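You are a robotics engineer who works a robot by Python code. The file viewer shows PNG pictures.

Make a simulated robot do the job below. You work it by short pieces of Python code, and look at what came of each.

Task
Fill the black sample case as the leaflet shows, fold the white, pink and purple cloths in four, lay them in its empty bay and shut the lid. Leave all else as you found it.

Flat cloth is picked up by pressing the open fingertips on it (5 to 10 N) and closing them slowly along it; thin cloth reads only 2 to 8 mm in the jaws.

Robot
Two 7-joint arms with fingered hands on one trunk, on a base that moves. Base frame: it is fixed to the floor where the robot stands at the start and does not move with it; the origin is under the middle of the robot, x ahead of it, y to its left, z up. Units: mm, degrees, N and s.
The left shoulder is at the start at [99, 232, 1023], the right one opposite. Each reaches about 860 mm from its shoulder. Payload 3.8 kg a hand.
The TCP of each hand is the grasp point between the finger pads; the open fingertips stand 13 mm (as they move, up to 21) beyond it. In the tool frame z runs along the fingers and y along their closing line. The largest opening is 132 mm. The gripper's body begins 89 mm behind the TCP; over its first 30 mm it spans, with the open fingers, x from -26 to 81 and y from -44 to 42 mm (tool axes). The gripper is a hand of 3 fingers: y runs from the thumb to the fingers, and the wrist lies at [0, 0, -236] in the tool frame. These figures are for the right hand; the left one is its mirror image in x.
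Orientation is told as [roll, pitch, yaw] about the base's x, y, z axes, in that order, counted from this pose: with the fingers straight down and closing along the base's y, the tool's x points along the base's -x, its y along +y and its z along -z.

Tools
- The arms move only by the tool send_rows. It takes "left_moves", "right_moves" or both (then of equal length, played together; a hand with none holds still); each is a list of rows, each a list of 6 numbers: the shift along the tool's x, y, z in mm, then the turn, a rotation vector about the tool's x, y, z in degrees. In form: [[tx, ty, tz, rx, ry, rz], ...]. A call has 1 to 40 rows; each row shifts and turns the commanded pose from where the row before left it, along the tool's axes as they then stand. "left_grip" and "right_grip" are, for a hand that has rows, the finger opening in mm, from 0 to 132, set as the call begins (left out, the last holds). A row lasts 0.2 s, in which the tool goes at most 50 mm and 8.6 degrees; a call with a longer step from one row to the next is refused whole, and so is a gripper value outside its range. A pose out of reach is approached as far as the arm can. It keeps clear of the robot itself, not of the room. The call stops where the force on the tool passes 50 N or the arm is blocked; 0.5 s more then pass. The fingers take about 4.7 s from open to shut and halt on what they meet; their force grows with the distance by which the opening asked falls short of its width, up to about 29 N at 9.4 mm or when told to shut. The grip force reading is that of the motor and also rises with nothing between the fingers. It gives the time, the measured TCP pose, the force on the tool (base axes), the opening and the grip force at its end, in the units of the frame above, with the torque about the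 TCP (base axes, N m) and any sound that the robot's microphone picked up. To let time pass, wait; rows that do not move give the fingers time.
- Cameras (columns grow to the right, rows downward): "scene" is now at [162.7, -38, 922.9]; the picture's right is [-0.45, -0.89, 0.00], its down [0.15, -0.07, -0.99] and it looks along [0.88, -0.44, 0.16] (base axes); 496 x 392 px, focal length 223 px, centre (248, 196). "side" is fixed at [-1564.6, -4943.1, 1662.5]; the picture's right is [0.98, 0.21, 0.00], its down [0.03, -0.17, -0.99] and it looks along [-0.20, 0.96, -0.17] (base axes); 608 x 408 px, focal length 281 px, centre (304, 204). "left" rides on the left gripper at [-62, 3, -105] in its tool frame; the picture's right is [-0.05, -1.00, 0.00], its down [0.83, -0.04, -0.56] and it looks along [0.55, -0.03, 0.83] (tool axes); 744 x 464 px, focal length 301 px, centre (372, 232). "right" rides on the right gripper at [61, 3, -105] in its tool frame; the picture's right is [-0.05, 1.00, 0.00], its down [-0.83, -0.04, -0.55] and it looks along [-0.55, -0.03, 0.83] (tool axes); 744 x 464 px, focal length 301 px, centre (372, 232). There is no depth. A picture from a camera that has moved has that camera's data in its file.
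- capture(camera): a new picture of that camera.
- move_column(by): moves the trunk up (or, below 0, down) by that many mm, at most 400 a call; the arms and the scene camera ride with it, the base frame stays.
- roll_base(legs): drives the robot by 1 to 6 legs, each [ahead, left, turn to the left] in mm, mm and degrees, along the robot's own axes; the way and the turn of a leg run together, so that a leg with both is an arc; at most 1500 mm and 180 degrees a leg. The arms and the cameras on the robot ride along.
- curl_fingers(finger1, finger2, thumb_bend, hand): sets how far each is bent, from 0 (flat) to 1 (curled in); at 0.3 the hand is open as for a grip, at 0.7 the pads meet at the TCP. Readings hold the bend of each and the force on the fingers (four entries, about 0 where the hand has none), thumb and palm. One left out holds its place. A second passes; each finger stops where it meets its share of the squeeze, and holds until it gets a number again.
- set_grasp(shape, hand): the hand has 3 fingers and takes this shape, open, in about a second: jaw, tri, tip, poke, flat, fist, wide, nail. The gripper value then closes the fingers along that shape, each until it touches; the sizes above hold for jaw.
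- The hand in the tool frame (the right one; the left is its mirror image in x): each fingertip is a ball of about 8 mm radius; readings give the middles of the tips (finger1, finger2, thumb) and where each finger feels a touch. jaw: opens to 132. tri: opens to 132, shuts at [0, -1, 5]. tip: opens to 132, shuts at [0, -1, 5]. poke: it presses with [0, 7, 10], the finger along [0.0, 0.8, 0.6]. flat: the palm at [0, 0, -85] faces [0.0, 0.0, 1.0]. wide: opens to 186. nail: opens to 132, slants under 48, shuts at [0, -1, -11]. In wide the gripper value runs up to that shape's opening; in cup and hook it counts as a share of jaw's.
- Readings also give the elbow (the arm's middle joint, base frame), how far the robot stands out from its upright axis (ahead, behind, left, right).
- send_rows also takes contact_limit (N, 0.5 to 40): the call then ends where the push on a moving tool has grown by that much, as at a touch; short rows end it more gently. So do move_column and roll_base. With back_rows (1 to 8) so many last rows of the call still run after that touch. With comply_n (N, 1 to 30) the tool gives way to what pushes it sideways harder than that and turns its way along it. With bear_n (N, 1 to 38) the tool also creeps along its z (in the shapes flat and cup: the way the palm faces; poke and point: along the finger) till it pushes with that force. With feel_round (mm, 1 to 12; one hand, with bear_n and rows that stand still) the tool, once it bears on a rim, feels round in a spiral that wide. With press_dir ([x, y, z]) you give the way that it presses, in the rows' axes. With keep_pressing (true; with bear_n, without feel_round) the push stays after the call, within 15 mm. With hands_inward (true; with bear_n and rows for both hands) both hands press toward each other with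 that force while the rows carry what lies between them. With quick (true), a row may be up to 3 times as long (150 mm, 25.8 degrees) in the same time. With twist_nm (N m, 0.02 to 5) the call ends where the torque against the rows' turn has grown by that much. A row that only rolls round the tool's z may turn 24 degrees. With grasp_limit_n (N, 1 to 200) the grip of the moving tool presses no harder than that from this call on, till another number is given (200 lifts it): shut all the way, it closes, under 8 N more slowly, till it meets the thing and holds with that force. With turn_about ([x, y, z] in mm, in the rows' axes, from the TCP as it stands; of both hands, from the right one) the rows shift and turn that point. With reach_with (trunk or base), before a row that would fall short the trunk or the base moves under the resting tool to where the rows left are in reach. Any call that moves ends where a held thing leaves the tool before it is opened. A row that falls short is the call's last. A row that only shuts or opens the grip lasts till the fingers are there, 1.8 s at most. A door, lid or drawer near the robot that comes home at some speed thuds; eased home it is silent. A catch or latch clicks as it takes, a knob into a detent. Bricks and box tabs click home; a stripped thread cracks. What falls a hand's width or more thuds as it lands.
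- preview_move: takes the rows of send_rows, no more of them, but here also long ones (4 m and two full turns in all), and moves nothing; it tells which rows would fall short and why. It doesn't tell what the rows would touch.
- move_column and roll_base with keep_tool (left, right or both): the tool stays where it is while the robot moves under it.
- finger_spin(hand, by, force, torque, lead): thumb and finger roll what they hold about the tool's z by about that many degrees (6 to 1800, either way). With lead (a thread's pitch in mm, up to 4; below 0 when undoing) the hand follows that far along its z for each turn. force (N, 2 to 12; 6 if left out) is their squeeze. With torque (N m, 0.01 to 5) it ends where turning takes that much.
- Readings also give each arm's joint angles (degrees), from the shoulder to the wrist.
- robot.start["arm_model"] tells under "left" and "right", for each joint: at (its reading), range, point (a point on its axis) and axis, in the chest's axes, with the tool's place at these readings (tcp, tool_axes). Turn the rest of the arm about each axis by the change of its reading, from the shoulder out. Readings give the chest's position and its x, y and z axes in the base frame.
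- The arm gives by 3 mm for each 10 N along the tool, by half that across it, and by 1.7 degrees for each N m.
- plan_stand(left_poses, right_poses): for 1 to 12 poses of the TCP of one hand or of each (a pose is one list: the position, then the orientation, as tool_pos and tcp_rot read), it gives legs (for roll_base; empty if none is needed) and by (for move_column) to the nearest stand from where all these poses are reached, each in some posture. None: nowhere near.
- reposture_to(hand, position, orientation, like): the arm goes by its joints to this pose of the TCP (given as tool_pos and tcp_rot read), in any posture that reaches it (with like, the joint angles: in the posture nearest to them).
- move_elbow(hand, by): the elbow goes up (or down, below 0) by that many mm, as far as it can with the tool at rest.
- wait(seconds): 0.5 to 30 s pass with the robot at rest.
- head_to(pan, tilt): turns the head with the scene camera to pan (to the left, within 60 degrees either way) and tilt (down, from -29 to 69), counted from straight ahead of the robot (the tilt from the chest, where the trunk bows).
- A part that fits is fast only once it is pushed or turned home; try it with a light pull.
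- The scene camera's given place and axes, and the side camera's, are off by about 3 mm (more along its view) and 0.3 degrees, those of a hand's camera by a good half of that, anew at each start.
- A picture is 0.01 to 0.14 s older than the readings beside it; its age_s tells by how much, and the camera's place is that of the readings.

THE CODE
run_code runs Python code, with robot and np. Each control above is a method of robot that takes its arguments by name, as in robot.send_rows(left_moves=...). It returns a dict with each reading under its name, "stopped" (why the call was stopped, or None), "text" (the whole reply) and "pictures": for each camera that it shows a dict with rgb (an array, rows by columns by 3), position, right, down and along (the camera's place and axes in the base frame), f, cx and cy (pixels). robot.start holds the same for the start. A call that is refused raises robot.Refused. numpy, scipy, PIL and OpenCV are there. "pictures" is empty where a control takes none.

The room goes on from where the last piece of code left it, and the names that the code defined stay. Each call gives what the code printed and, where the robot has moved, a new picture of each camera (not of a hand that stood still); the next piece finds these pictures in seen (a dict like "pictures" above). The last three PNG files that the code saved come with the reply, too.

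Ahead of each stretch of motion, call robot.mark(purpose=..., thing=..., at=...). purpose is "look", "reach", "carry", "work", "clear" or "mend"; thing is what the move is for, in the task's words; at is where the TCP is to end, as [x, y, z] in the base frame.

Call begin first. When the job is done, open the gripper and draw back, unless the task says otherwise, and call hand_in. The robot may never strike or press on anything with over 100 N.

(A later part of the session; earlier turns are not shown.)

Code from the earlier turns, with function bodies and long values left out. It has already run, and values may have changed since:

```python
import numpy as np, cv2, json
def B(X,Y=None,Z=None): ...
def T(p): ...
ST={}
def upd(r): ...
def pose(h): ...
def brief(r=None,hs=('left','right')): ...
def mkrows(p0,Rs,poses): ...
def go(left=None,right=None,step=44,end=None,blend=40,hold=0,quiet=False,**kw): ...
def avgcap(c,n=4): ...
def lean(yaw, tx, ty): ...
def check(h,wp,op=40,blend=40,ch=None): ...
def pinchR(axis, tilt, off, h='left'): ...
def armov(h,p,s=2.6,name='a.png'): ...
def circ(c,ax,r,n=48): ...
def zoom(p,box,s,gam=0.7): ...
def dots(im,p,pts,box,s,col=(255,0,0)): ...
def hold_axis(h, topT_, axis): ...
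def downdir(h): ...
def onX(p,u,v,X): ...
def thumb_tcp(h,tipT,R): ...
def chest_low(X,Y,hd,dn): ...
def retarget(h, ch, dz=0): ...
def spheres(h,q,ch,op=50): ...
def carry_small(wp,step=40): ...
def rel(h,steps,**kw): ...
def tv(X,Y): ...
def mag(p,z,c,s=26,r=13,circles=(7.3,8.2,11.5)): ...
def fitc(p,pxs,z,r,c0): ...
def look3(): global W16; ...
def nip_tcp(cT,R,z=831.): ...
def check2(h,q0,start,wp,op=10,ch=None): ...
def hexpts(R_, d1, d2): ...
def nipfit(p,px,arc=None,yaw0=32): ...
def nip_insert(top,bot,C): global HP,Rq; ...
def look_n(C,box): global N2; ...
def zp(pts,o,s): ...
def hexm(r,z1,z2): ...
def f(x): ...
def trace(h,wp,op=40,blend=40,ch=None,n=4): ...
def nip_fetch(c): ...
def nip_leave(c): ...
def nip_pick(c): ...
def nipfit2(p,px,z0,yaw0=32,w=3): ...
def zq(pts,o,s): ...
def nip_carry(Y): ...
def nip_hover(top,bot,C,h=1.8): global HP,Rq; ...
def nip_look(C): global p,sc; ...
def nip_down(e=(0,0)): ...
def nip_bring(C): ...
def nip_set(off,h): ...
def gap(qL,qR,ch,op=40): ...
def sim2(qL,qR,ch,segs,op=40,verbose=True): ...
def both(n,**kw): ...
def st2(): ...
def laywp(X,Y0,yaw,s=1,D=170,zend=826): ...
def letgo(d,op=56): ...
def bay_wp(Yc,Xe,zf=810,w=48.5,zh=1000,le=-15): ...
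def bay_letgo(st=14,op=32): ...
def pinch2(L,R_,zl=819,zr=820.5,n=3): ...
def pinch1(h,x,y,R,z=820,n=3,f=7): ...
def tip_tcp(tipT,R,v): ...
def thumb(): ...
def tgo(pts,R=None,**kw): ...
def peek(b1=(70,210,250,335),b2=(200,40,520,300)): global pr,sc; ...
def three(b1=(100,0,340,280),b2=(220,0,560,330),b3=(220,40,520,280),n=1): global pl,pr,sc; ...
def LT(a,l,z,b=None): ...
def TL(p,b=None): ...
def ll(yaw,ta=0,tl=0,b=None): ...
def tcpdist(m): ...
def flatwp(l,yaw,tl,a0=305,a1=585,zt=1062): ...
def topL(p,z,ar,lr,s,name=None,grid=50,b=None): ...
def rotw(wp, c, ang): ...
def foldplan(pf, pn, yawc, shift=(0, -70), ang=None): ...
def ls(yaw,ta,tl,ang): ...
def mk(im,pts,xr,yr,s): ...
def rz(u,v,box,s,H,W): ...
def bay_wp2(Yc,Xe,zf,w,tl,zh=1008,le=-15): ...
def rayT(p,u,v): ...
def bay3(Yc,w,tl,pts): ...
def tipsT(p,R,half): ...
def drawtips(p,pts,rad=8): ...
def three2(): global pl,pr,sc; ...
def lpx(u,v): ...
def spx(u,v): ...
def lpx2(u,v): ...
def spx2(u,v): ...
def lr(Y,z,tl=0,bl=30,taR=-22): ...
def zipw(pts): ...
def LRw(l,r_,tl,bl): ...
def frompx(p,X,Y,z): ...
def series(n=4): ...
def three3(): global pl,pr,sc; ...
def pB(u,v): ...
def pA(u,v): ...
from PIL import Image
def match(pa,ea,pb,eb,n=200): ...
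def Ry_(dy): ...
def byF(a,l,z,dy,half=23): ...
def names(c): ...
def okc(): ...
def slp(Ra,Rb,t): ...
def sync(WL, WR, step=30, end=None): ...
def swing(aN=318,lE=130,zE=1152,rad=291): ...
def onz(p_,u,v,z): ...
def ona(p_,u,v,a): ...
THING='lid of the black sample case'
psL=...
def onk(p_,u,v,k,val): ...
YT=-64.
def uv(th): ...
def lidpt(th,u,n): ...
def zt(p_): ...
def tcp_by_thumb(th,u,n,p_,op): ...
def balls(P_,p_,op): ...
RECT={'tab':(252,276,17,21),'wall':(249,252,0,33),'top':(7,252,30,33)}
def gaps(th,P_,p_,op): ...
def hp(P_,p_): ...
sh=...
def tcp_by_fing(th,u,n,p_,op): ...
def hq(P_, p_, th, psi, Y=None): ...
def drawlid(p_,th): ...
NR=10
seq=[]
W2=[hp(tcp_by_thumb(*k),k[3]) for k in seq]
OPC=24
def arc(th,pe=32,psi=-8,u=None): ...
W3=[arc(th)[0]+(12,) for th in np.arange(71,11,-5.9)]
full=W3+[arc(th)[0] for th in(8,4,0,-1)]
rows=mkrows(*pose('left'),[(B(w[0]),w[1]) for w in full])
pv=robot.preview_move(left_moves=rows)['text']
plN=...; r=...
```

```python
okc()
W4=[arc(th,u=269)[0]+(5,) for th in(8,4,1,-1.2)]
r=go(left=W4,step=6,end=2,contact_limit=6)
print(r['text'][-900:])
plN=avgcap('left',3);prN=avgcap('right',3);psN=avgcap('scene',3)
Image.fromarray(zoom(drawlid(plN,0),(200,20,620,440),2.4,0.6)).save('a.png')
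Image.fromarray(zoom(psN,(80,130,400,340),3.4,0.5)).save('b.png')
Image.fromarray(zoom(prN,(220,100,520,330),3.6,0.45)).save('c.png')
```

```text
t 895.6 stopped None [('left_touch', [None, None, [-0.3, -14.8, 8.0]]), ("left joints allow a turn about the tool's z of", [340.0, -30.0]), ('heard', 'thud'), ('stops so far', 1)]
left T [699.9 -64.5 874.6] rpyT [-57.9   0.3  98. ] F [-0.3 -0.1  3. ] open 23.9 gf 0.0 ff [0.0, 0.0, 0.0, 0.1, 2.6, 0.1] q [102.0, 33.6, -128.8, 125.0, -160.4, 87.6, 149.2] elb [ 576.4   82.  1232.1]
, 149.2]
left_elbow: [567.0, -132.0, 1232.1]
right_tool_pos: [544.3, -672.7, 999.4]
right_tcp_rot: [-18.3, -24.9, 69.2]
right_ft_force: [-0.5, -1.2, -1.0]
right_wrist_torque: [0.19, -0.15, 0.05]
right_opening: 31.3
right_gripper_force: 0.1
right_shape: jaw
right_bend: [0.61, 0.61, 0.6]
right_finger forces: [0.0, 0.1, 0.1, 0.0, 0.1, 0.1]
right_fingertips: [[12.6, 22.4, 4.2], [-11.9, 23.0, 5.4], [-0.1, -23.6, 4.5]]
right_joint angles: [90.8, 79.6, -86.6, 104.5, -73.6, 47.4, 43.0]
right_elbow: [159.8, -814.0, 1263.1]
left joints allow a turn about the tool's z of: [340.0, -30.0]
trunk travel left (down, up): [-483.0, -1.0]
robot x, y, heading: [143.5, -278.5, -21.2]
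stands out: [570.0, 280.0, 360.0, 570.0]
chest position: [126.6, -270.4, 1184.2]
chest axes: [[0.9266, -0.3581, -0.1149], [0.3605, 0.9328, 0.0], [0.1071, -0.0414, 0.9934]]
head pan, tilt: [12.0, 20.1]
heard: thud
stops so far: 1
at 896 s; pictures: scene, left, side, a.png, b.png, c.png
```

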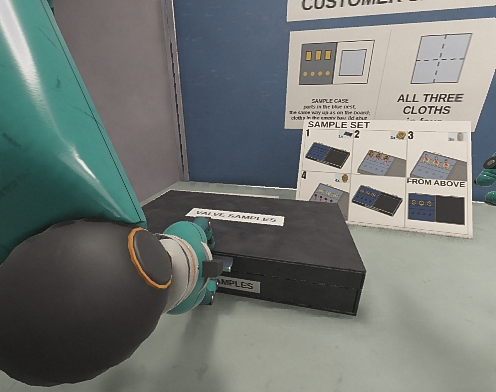

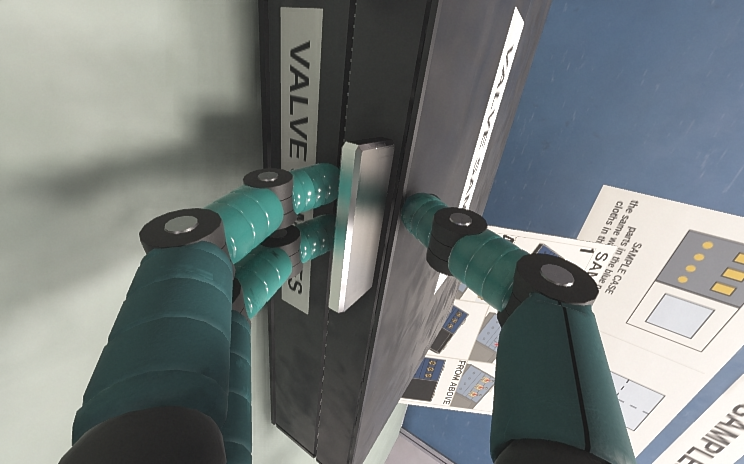

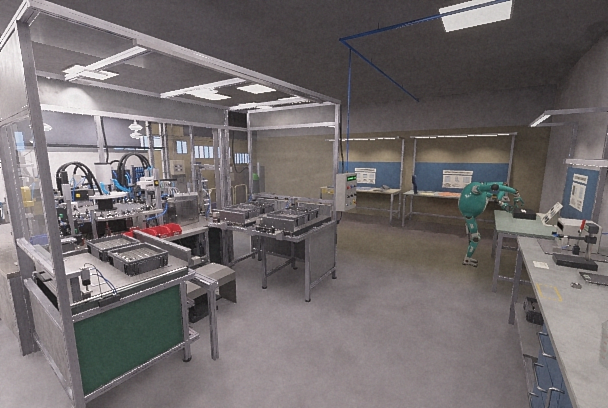

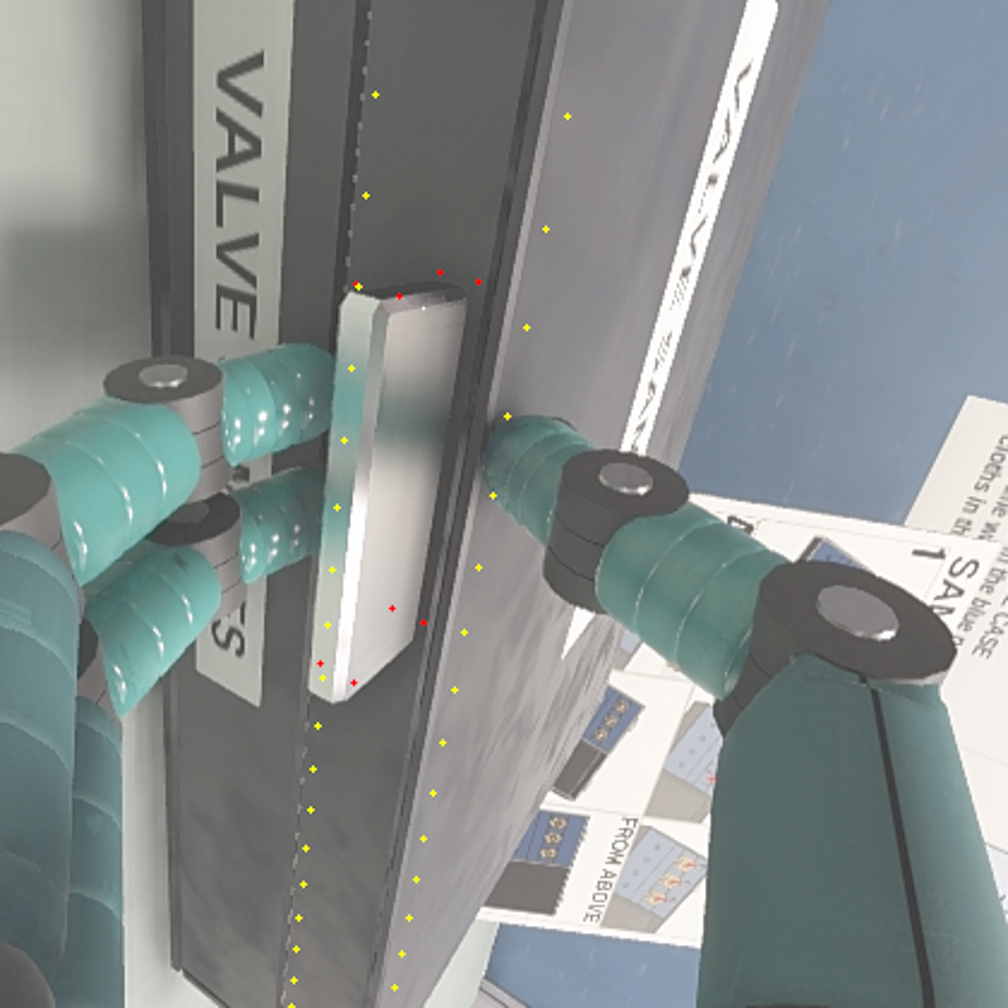

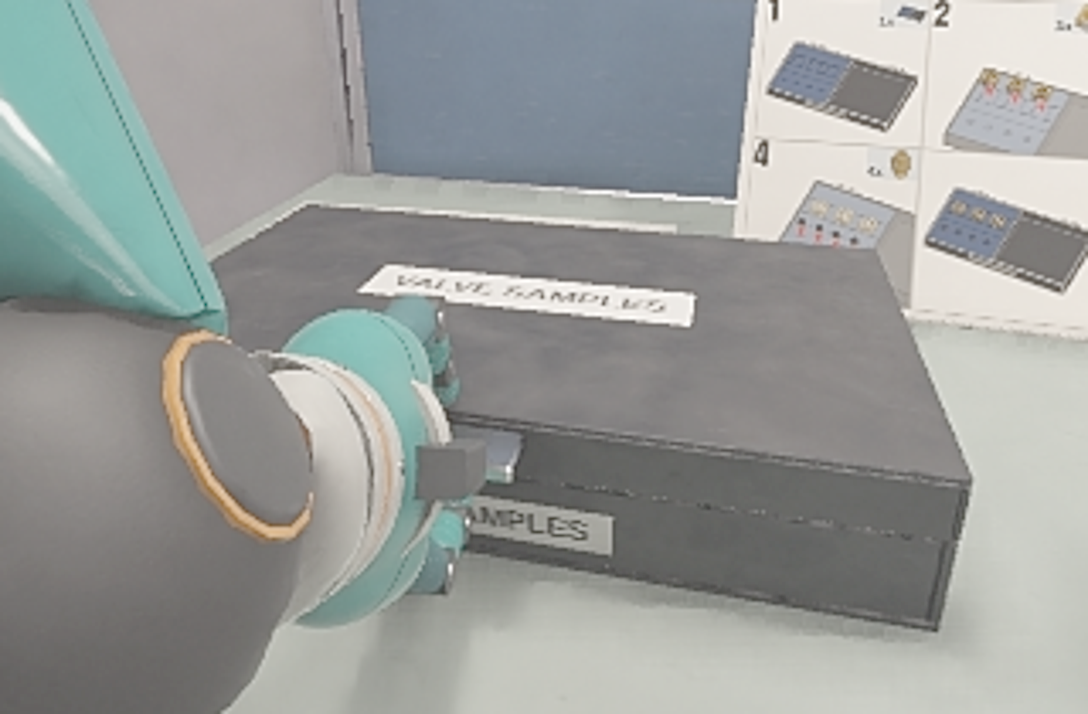

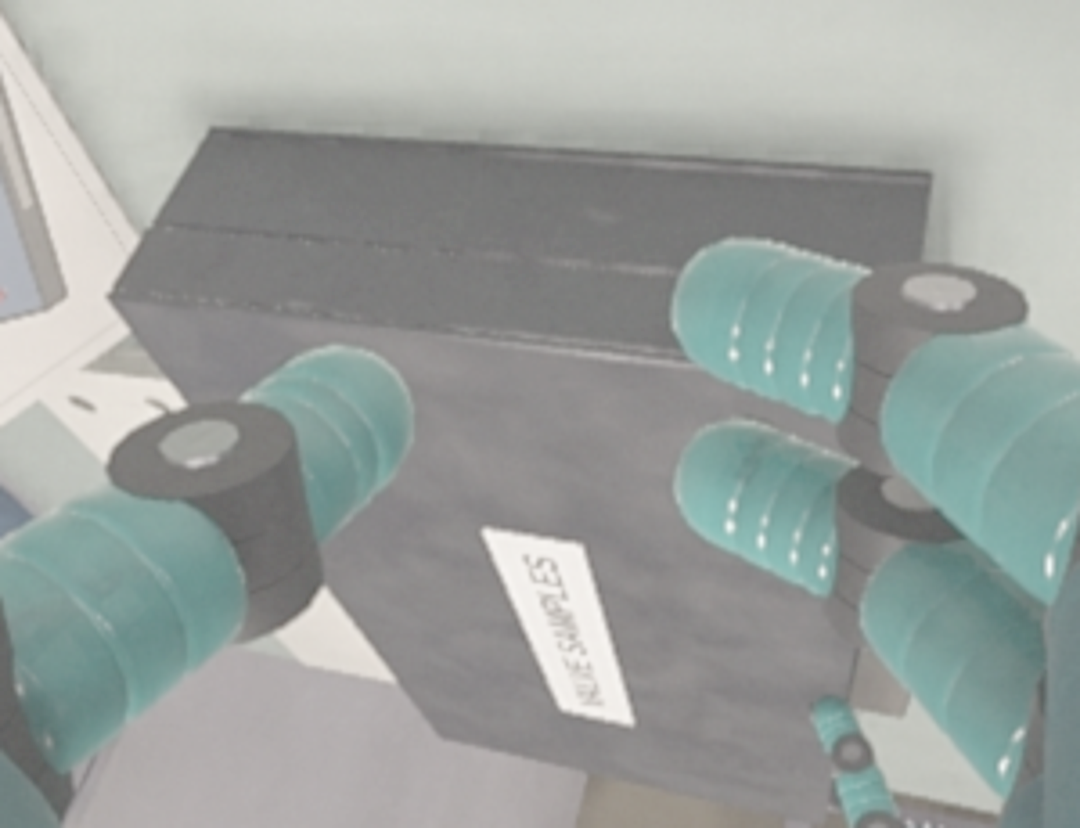

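```python
okc()
Rn_=pose('left')[1];pn_=T(pose('left')[0])
WL=[(pn_+(-16,0,1.5),Rn_),(pn_+(-36,2,5),slp(Rn_,lean(90,-20,0),0.15)),((645,-25,925),slp(Rn_,lean(90,-20,0),0.6)),((640,50,1000),lean(90,-20,0))]
pr_=T(pose('right')[0]);Rr_=pose('right')[1]
WR=[(pr_+(np.array((670,-460,1005))-pr_)*t,slp(Rr_,lean(90,-15,-15),t)) for t in(0.08,0.2,0.55,1)]
m_=sync(WL,WR,24);pv=robot.preview_move(**m_)['text'];print(pv[:200])
check('left',WL,50,blend=5);check('right',WR,60)
if pv.startswith('every row'):
    robot.mark(purpose="clear",thing=THING,at=list(B(WL[-1][0])))
    r=upd(robot.send_rows(left_grip=70,right_grip=70,**m_));brief(r)
    psZ=avgcap('scene',4)
    Image.fromarray(zoom(psZ,(60,110,496,340),2.8,0.5)).save('a.png')
    print('front corners',onk(psZ,356,315,2,806),onk(psZ,105,273,2,806),'before',onk(psL,356,315,2,806),onk(psL,105,273,2,806))
```

```text
every row is in reach
left fingertips at the last pose, as now bent (base frame): [[603.0, -167.0, 991.0], [595.0, -190.0, 991.0], [634.0, -192.0, 1005.0]]
right fingertips at the last pose, as now be
check: least (17, 'nest', 'fing') at [686. -64. 876.] end (128, 'nest', 'fing') margin 0 err 0.2 q [ 144.   72. -147.  132.  -96.   40.   76.]
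check: least (172, 'table', 'fing') at [ 737. -435. 1000.] end (180, 'table', 'fing') margin 23 err 0.2 q [ 96.  89. -89. 121. -81.  56.  53.]
t 898.8 stopped None [("left joints allow a turn about the tool's z of", [240.0, -100.0]), ("right joints allow a turn about the tool's z of", [120.0, -220.0]), ('stops so far', 1)]
left T [ 638.8   49.9 1001.9] rpyT [-20.4  -0.2  89.9] F [-0.2 -0.2 -0.4] open 69.8 gf 0.0 ff [0.0, 0.0, 0.0, 0.0, 0.1, 0.0] q [127.0, 82.3, -123.7, 133.0, -98.9, 54.9, 74.3] elb [ 409.3  272.6 1356. ]
right T [ 669.7 -460.2 1006.6] rpyT [-14.9 -15.1  89.6] F [ 0.1 -1.1 -1.1] open 69.1 gf 0.1 ff [0.2, 0.0, 0.0, 0.1, 0.0, 0.0] q [95.2, 89.1, -88.3, 120.6, -81.4, 56.7, 53.0] elb [ 396.9 -722.2 1285. ]
front corners [ 712.9 -290.9  806. ] [714.1 148.  806. ] before [ 713.6 -291.1  806. ] [714.9 148.9 806. ]
at 899 s; pictures: scene, right, left, side, a.png
```

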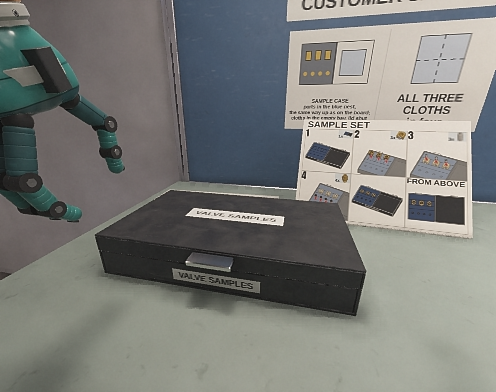

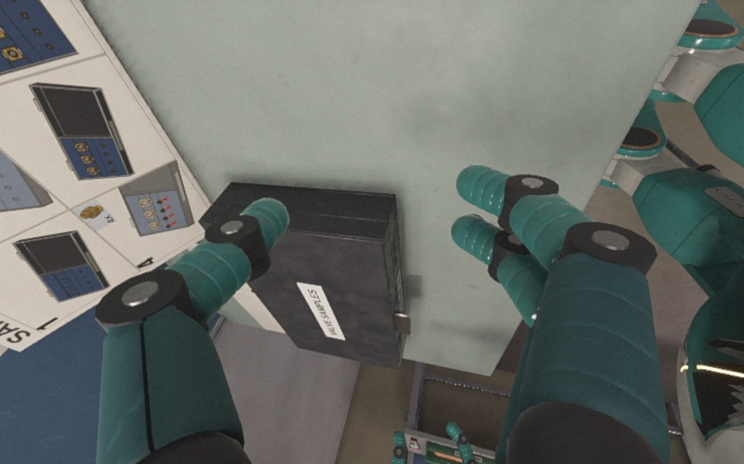

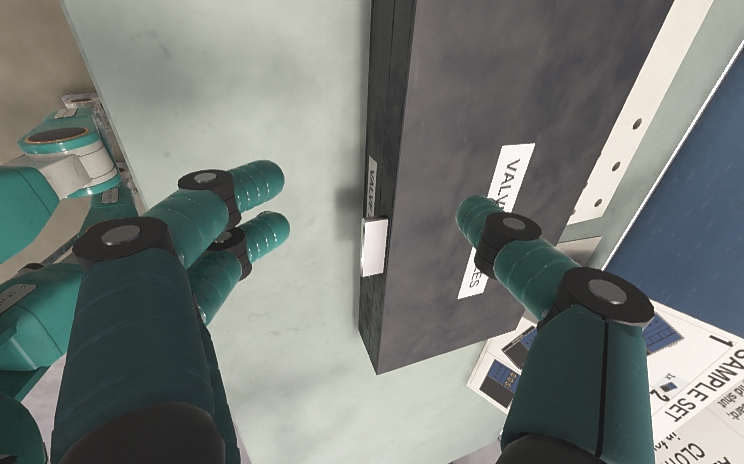

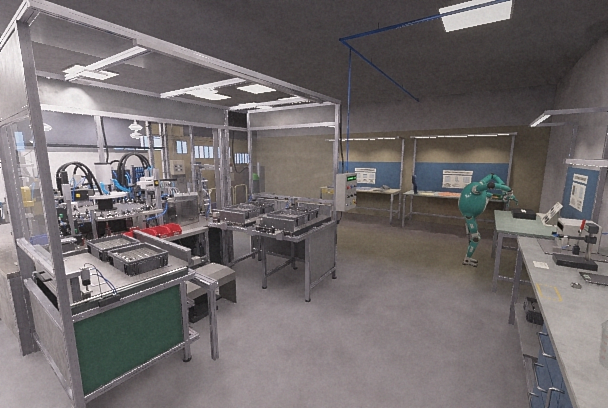

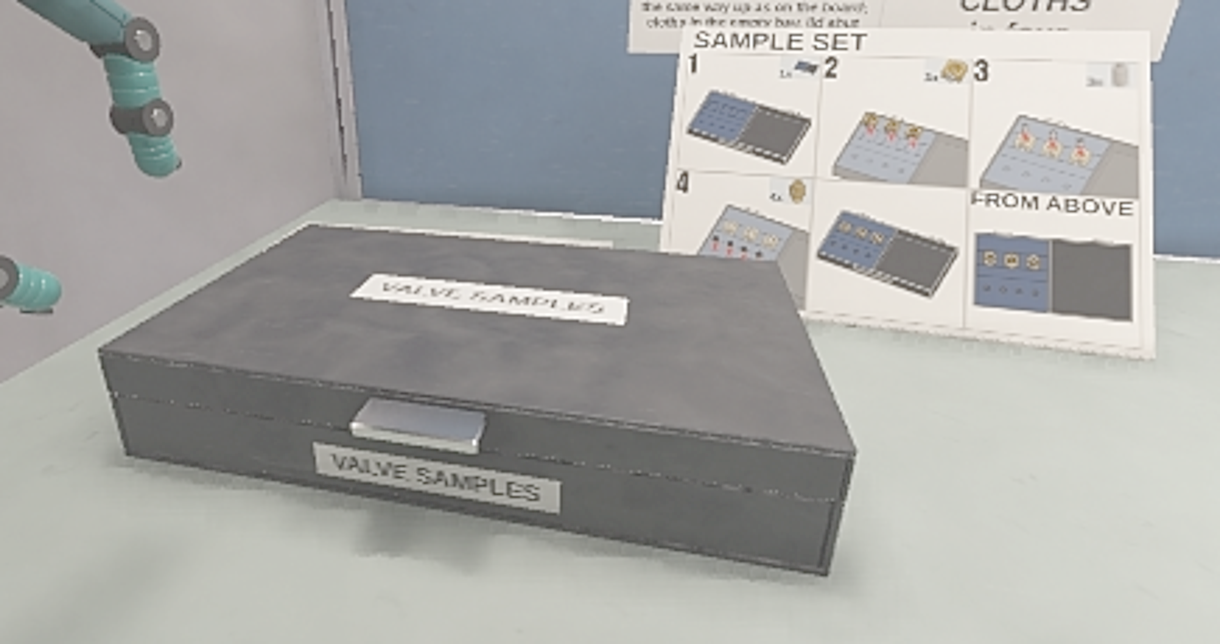

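Request:
hand_in()

```text
Handed in.
```

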